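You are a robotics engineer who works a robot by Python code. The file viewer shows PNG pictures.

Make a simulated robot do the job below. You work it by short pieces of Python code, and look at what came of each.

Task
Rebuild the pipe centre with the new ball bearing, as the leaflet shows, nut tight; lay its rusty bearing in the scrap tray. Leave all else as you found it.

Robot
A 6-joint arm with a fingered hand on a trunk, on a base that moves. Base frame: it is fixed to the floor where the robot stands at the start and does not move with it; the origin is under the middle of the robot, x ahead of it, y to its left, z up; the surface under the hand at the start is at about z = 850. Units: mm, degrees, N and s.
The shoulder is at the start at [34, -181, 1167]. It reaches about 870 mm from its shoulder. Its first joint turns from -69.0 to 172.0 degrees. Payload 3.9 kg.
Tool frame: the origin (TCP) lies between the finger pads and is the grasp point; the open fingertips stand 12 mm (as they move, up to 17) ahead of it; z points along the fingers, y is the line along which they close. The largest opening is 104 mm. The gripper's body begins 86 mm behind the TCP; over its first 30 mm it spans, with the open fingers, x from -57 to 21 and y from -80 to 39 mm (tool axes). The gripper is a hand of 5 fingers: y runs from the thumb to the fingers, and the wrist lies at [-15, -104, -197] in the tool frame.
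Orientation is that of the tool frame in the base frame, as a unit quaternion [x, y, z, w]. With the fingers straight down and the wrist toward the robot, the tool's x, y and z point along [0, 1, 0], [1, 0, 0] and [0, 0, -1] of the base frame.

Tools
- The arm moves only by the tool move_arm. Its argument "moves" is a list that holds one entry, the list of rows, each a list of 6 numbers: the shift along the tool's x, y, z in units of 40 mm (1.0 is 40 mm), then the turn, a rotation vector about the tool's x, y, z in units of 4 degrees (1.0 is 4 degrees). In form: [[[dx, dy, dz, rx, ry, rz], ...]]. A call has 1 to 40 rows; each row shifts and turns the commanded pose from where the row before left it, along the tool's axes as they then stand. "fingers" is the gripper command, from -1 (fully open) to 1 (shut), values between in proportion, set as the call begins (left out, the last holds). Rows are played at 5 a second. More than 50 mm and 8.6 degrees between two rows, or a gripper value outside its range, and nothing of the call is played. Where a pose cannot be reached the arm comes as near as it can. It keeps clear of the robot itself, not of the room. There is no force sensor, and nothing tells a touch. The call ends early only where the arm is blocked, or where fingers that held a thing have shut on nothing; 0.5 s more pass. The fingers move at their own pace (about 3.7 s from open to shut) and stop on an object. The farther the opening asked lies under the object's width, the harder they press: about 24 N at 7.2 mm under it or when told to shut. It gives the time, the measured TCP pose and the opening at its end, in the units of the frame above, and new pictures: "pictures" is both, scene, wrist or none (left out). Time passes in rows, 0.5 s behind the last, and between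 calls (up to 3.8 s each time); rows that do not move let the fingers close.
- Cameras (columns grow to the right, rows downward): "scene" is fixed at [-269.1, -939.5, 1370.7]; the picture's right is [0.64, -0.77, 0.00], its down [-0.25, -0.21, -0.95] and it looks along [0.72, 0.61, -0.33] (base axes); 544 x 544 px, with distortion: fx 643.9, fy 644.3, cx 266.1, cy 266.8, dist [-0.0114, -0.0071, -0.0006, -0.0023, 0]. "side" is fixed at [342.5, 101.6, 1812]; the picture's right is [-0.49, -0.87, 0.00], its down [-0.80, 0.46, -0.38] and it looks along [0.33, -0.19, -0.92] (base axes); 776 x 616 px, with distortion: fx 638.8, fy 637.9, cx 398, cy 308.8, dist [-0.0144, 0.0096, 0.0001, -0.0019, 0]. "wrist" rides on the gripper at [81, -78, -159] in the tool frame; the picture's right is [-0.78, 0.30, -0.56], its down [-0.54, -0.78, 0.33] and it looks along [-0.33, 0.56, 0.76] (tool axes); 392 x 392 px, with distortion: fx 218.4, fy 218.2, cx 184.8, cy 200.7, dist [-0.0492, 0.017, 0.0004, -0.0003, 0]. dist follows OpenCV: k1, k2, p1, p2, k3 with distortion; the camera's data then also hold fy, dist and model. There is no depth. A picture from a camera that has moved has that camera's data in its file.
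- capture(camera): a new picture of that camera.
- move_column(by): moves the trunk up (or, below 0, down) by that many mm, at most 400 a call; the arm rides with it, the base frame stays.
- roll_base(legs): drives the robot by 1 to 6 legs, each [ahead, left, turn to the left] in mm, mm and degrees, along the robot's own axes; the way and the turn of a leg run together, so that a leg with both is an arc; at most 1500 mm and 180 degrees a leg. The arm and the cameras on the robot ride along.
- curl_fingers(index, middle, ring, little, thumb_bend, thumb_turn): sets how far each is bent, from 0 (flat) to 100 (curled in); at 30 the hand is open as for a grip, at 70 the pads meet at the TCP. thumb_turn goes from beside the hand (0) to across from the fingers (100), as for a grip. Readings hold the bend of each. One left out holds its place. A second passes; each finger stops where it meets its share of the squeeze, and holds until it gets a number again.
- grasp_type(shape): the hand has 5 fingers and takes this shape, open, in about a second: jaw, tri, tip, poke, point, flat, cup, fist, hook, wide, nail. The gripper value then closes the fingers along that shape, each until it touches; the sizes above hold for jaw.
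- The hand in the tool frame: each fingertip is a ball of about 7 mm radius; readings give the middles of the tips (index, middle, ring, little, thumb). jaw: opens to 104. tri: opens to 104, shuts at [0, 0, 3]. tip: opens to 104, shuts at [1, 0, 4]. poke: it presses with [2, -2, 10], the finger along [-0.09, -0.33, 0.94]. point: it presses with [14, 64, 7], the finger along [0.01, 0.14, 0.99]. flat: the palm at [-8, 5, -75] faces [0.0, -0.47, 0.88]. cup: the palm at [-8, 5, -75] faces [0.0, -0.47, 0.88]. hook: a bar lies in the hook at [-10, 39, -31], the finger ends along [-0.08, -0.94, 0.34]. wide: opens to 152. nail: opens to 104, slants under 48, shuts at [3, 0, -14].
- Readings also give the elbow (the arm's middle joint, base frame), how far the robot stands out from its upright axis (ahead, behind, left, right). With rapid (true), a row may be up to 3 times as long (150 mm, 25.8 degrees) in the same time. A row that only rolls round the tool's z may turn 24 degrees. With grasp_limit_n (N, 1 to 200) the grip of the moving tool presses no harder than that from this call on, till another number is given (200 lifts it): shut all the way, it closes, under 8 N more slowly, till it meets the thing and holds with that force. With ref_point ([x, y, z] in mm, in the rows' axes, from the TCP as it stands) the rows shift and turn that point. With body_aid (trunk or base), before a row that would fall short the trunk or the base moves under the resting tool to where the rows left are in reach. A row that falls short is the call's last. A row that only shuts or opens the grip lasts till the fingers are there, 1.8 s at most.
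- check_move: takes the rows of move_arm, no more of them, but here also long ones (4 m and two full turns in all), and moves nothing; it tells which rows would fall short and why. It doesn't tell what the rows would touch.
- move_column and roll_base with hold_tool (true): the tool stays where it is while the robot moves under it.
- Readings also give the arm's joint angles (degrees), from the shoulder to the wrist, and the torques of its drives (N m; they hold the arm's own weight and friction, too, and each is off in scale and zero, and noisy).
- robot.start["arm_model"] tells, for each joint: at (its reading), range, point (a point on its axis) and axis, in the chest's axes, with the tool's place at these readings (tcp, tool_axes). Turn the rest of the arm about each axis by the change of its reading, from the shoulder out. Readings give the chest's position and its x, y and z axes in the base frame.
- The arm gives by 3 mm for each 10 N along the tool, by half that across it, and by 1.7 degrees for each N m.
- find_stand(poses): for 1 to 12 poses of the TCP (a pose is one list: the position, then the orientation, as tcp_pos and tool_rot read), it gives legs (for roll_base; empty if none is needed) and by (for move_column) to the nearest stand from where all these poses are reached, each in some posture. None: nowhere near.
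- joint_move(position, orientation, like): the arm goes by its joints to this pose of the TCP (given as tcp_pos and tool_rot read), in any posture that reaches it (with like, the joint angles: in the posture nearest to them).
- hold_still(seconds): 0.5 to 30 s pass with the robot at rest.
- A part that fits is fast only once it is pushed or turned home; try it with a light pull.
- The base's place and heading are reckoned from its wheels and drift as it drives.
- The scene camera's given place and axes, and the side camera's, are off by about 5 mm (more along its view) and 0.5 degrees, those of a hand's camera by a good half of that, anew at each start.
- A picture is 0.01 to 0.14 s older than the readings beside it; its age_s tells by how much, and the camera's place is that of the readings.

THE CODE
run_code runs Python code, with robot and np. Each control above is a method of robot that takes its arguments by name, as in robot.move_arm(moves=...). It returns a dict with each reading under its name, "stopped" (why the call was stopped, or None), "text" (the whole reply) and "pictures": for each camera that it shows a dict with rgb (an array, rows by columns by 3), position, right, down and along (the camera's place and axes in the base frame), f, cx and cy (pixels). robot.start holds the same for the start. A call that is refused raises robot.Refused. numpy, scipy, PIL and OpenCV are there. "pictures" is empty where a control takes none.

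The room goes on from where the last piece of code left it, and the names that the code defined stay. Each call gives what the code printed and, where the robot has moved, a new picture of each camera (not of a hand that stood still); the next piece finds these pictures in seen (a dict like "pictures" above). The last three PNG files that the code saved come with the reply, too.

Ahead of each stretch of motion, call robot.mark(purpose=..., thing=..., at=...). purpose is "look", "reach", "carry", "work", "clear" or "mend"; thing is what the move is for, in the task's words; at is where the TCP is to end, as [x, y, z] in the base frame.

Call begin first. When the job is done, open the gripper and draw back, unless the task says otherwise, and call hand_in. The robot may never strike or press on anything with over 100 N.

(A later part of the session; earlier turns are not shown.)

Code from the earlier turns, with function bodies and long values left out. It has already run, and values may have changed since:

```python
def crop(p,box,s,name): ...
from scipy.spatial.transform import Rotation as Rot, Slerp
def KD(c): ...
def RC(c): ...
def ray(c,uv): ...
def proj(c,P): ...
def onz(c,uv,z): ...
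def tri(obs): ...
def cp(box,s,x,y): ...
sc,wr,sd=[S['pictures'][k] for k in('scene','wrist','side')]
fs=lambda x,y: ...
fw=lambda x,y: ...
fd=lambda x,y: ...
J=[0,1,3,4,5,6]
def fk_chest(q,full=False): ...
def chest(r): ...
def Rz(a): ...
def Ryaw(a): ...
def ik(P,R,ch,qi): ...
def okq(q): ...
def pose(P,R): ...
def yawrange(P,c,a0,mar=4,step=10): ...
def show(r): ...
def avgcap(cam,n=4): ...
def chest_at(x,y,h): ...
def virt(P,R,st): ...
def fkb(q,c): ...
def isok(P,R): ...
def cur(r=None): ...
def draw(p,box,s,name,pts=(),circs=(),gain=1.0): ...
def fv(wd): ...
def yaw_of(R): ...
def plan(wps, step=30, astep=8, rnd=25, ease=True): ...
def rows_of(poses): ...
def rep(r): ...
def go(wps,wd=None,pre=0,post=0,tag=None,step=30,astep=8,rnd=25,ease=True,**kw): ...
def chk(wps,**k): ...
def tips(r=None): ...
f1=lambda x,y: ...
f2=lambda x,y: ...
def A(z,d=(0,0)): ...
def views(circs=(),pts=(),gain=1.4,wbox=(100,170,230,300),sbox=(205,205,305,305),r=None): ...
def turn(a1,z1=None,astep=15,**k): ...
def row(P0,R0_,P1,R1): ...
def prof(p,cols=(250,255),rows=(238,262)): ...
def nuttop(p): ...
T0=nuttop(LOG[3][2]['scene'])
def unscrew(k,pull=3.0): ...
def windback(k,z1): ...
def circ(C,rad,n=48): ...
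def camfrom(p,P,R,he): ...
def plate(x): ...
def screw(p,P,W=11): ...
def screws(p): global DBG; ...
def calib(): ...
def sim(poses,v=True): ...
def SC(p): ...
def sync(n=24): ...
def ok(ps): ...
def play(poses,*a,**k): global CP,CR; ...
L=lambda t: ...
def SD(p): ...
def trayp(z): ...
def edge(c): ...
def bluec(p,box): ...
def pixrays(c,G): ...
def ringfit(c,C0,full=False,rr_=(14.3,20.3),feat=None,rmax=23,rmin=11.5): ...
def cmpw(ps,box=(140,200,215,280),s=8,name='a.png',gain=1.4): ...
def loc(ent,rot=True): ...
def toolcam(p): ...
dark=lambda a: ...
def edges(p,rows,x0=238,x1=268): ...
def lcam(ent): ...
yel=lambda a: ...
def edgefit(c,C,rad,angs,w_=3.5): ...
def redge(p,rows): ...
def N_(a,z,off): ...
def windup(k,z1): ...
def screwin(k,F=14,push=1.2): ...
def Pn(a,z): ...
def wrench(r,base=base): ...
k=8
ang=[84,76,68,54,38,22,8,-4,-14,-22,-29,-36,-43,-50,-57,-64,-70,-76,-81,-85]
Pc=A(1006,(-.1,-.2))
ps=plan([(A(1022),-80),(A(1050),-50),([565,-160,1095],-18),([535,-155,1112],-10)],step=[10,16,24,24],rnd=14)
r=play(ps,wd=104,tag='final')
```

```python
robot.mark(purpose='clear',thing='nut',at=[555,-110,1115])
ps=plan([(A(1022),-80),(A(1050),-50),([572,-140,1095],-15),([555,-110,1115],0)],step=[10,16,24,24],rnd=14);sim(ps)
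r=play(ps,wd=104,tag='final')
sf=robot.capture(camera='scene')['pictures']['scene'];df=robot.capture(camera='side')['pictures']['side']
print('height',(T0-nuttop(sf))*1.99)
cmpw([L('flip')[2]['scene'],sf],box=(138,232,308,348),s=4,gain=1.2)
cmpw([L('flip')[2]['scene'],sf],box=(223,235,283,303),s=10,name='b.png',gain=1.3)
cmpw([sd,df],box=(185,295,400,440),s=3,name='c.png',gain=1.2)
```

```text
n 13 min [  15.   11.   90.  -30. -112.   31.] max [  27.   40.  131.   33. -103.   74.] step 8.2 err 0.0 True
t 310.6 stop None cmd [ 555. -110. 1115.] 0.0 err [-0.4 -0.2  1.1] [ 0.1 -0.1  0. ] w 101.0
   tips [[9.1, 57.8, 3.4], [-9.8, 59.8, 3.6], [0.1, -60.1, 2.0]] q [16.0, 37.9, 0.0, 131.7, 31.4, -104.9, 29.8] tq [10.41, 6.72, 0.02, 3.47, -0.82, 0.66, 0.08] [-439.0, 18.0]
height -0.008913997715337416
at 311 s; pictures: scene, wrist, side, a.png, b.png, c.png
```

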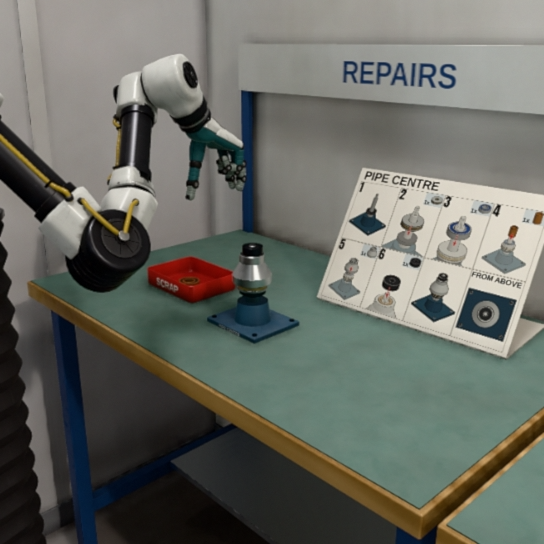

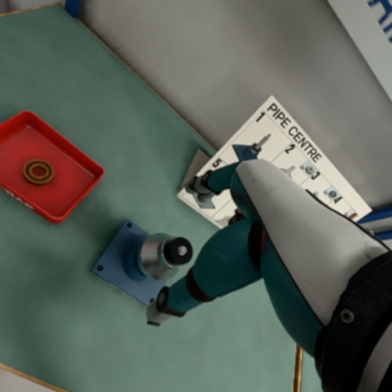

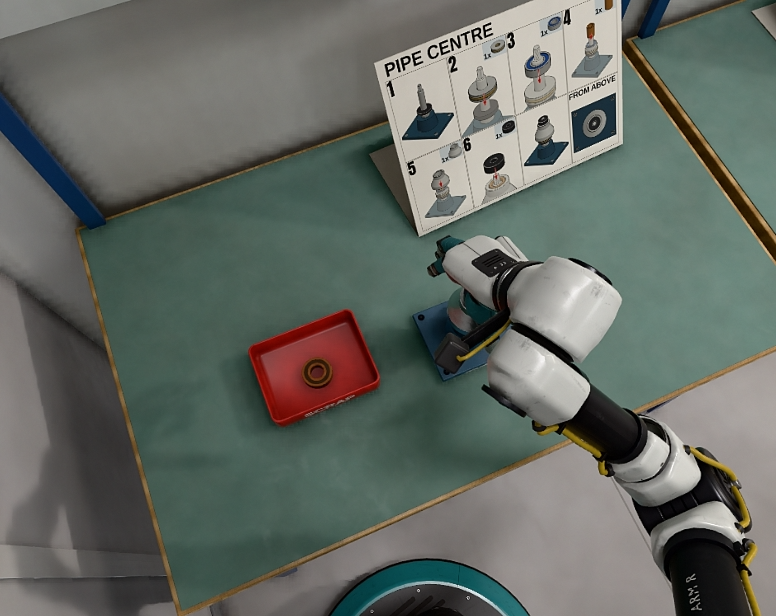

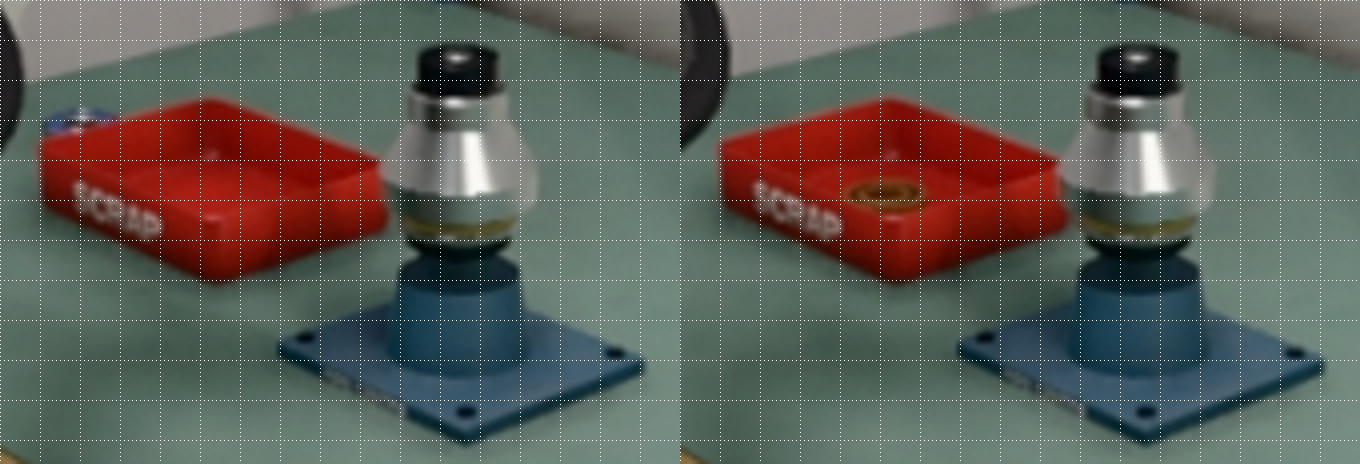

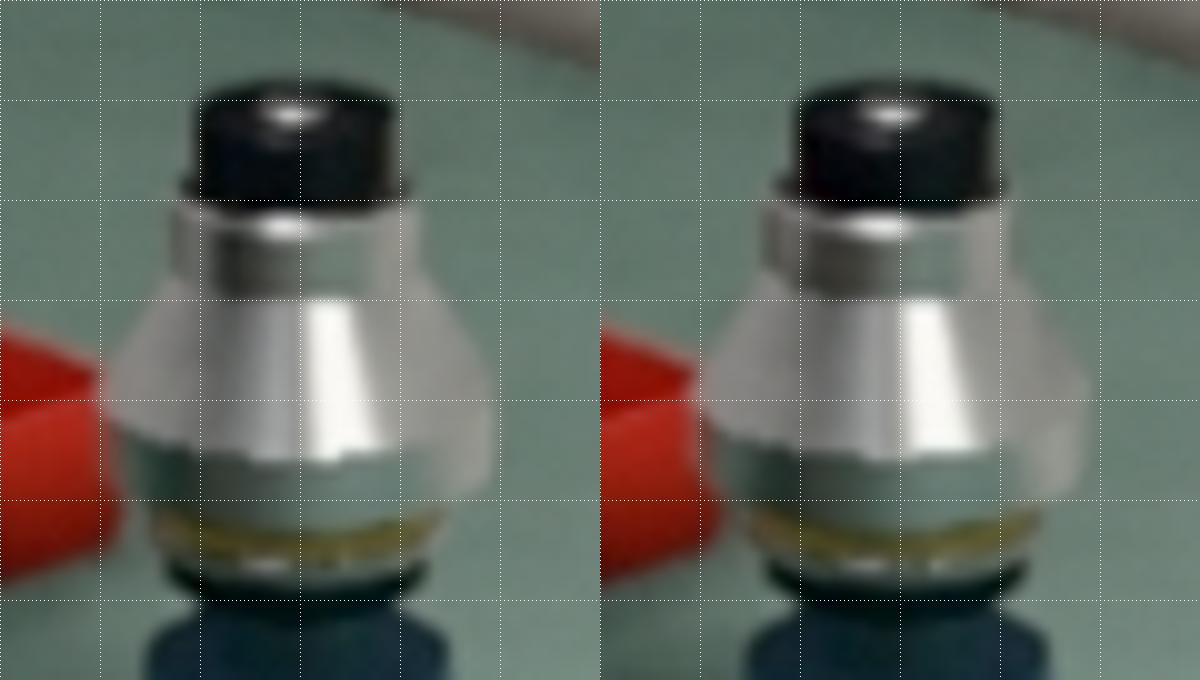

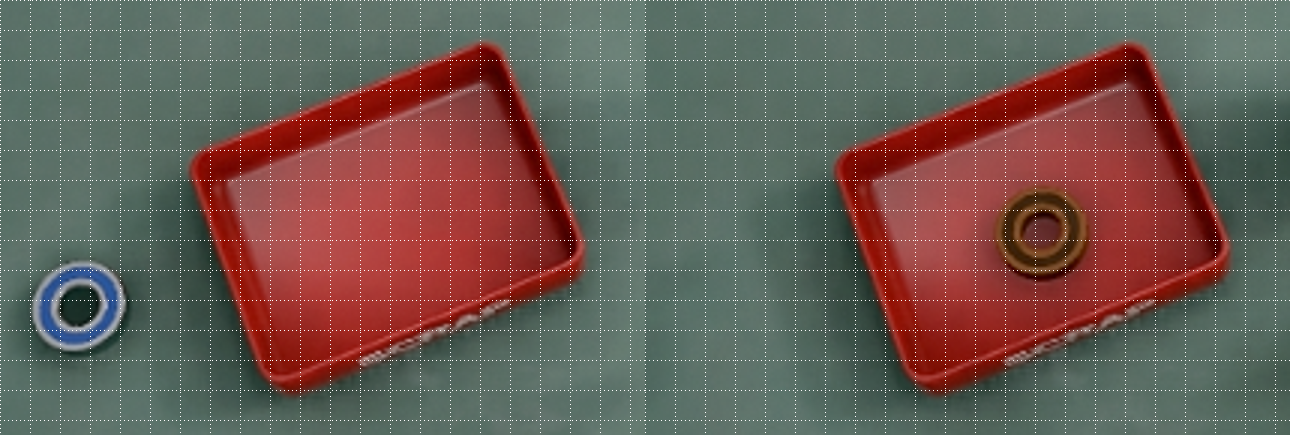

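Request:
hand_in()

```text
Handed in.
```

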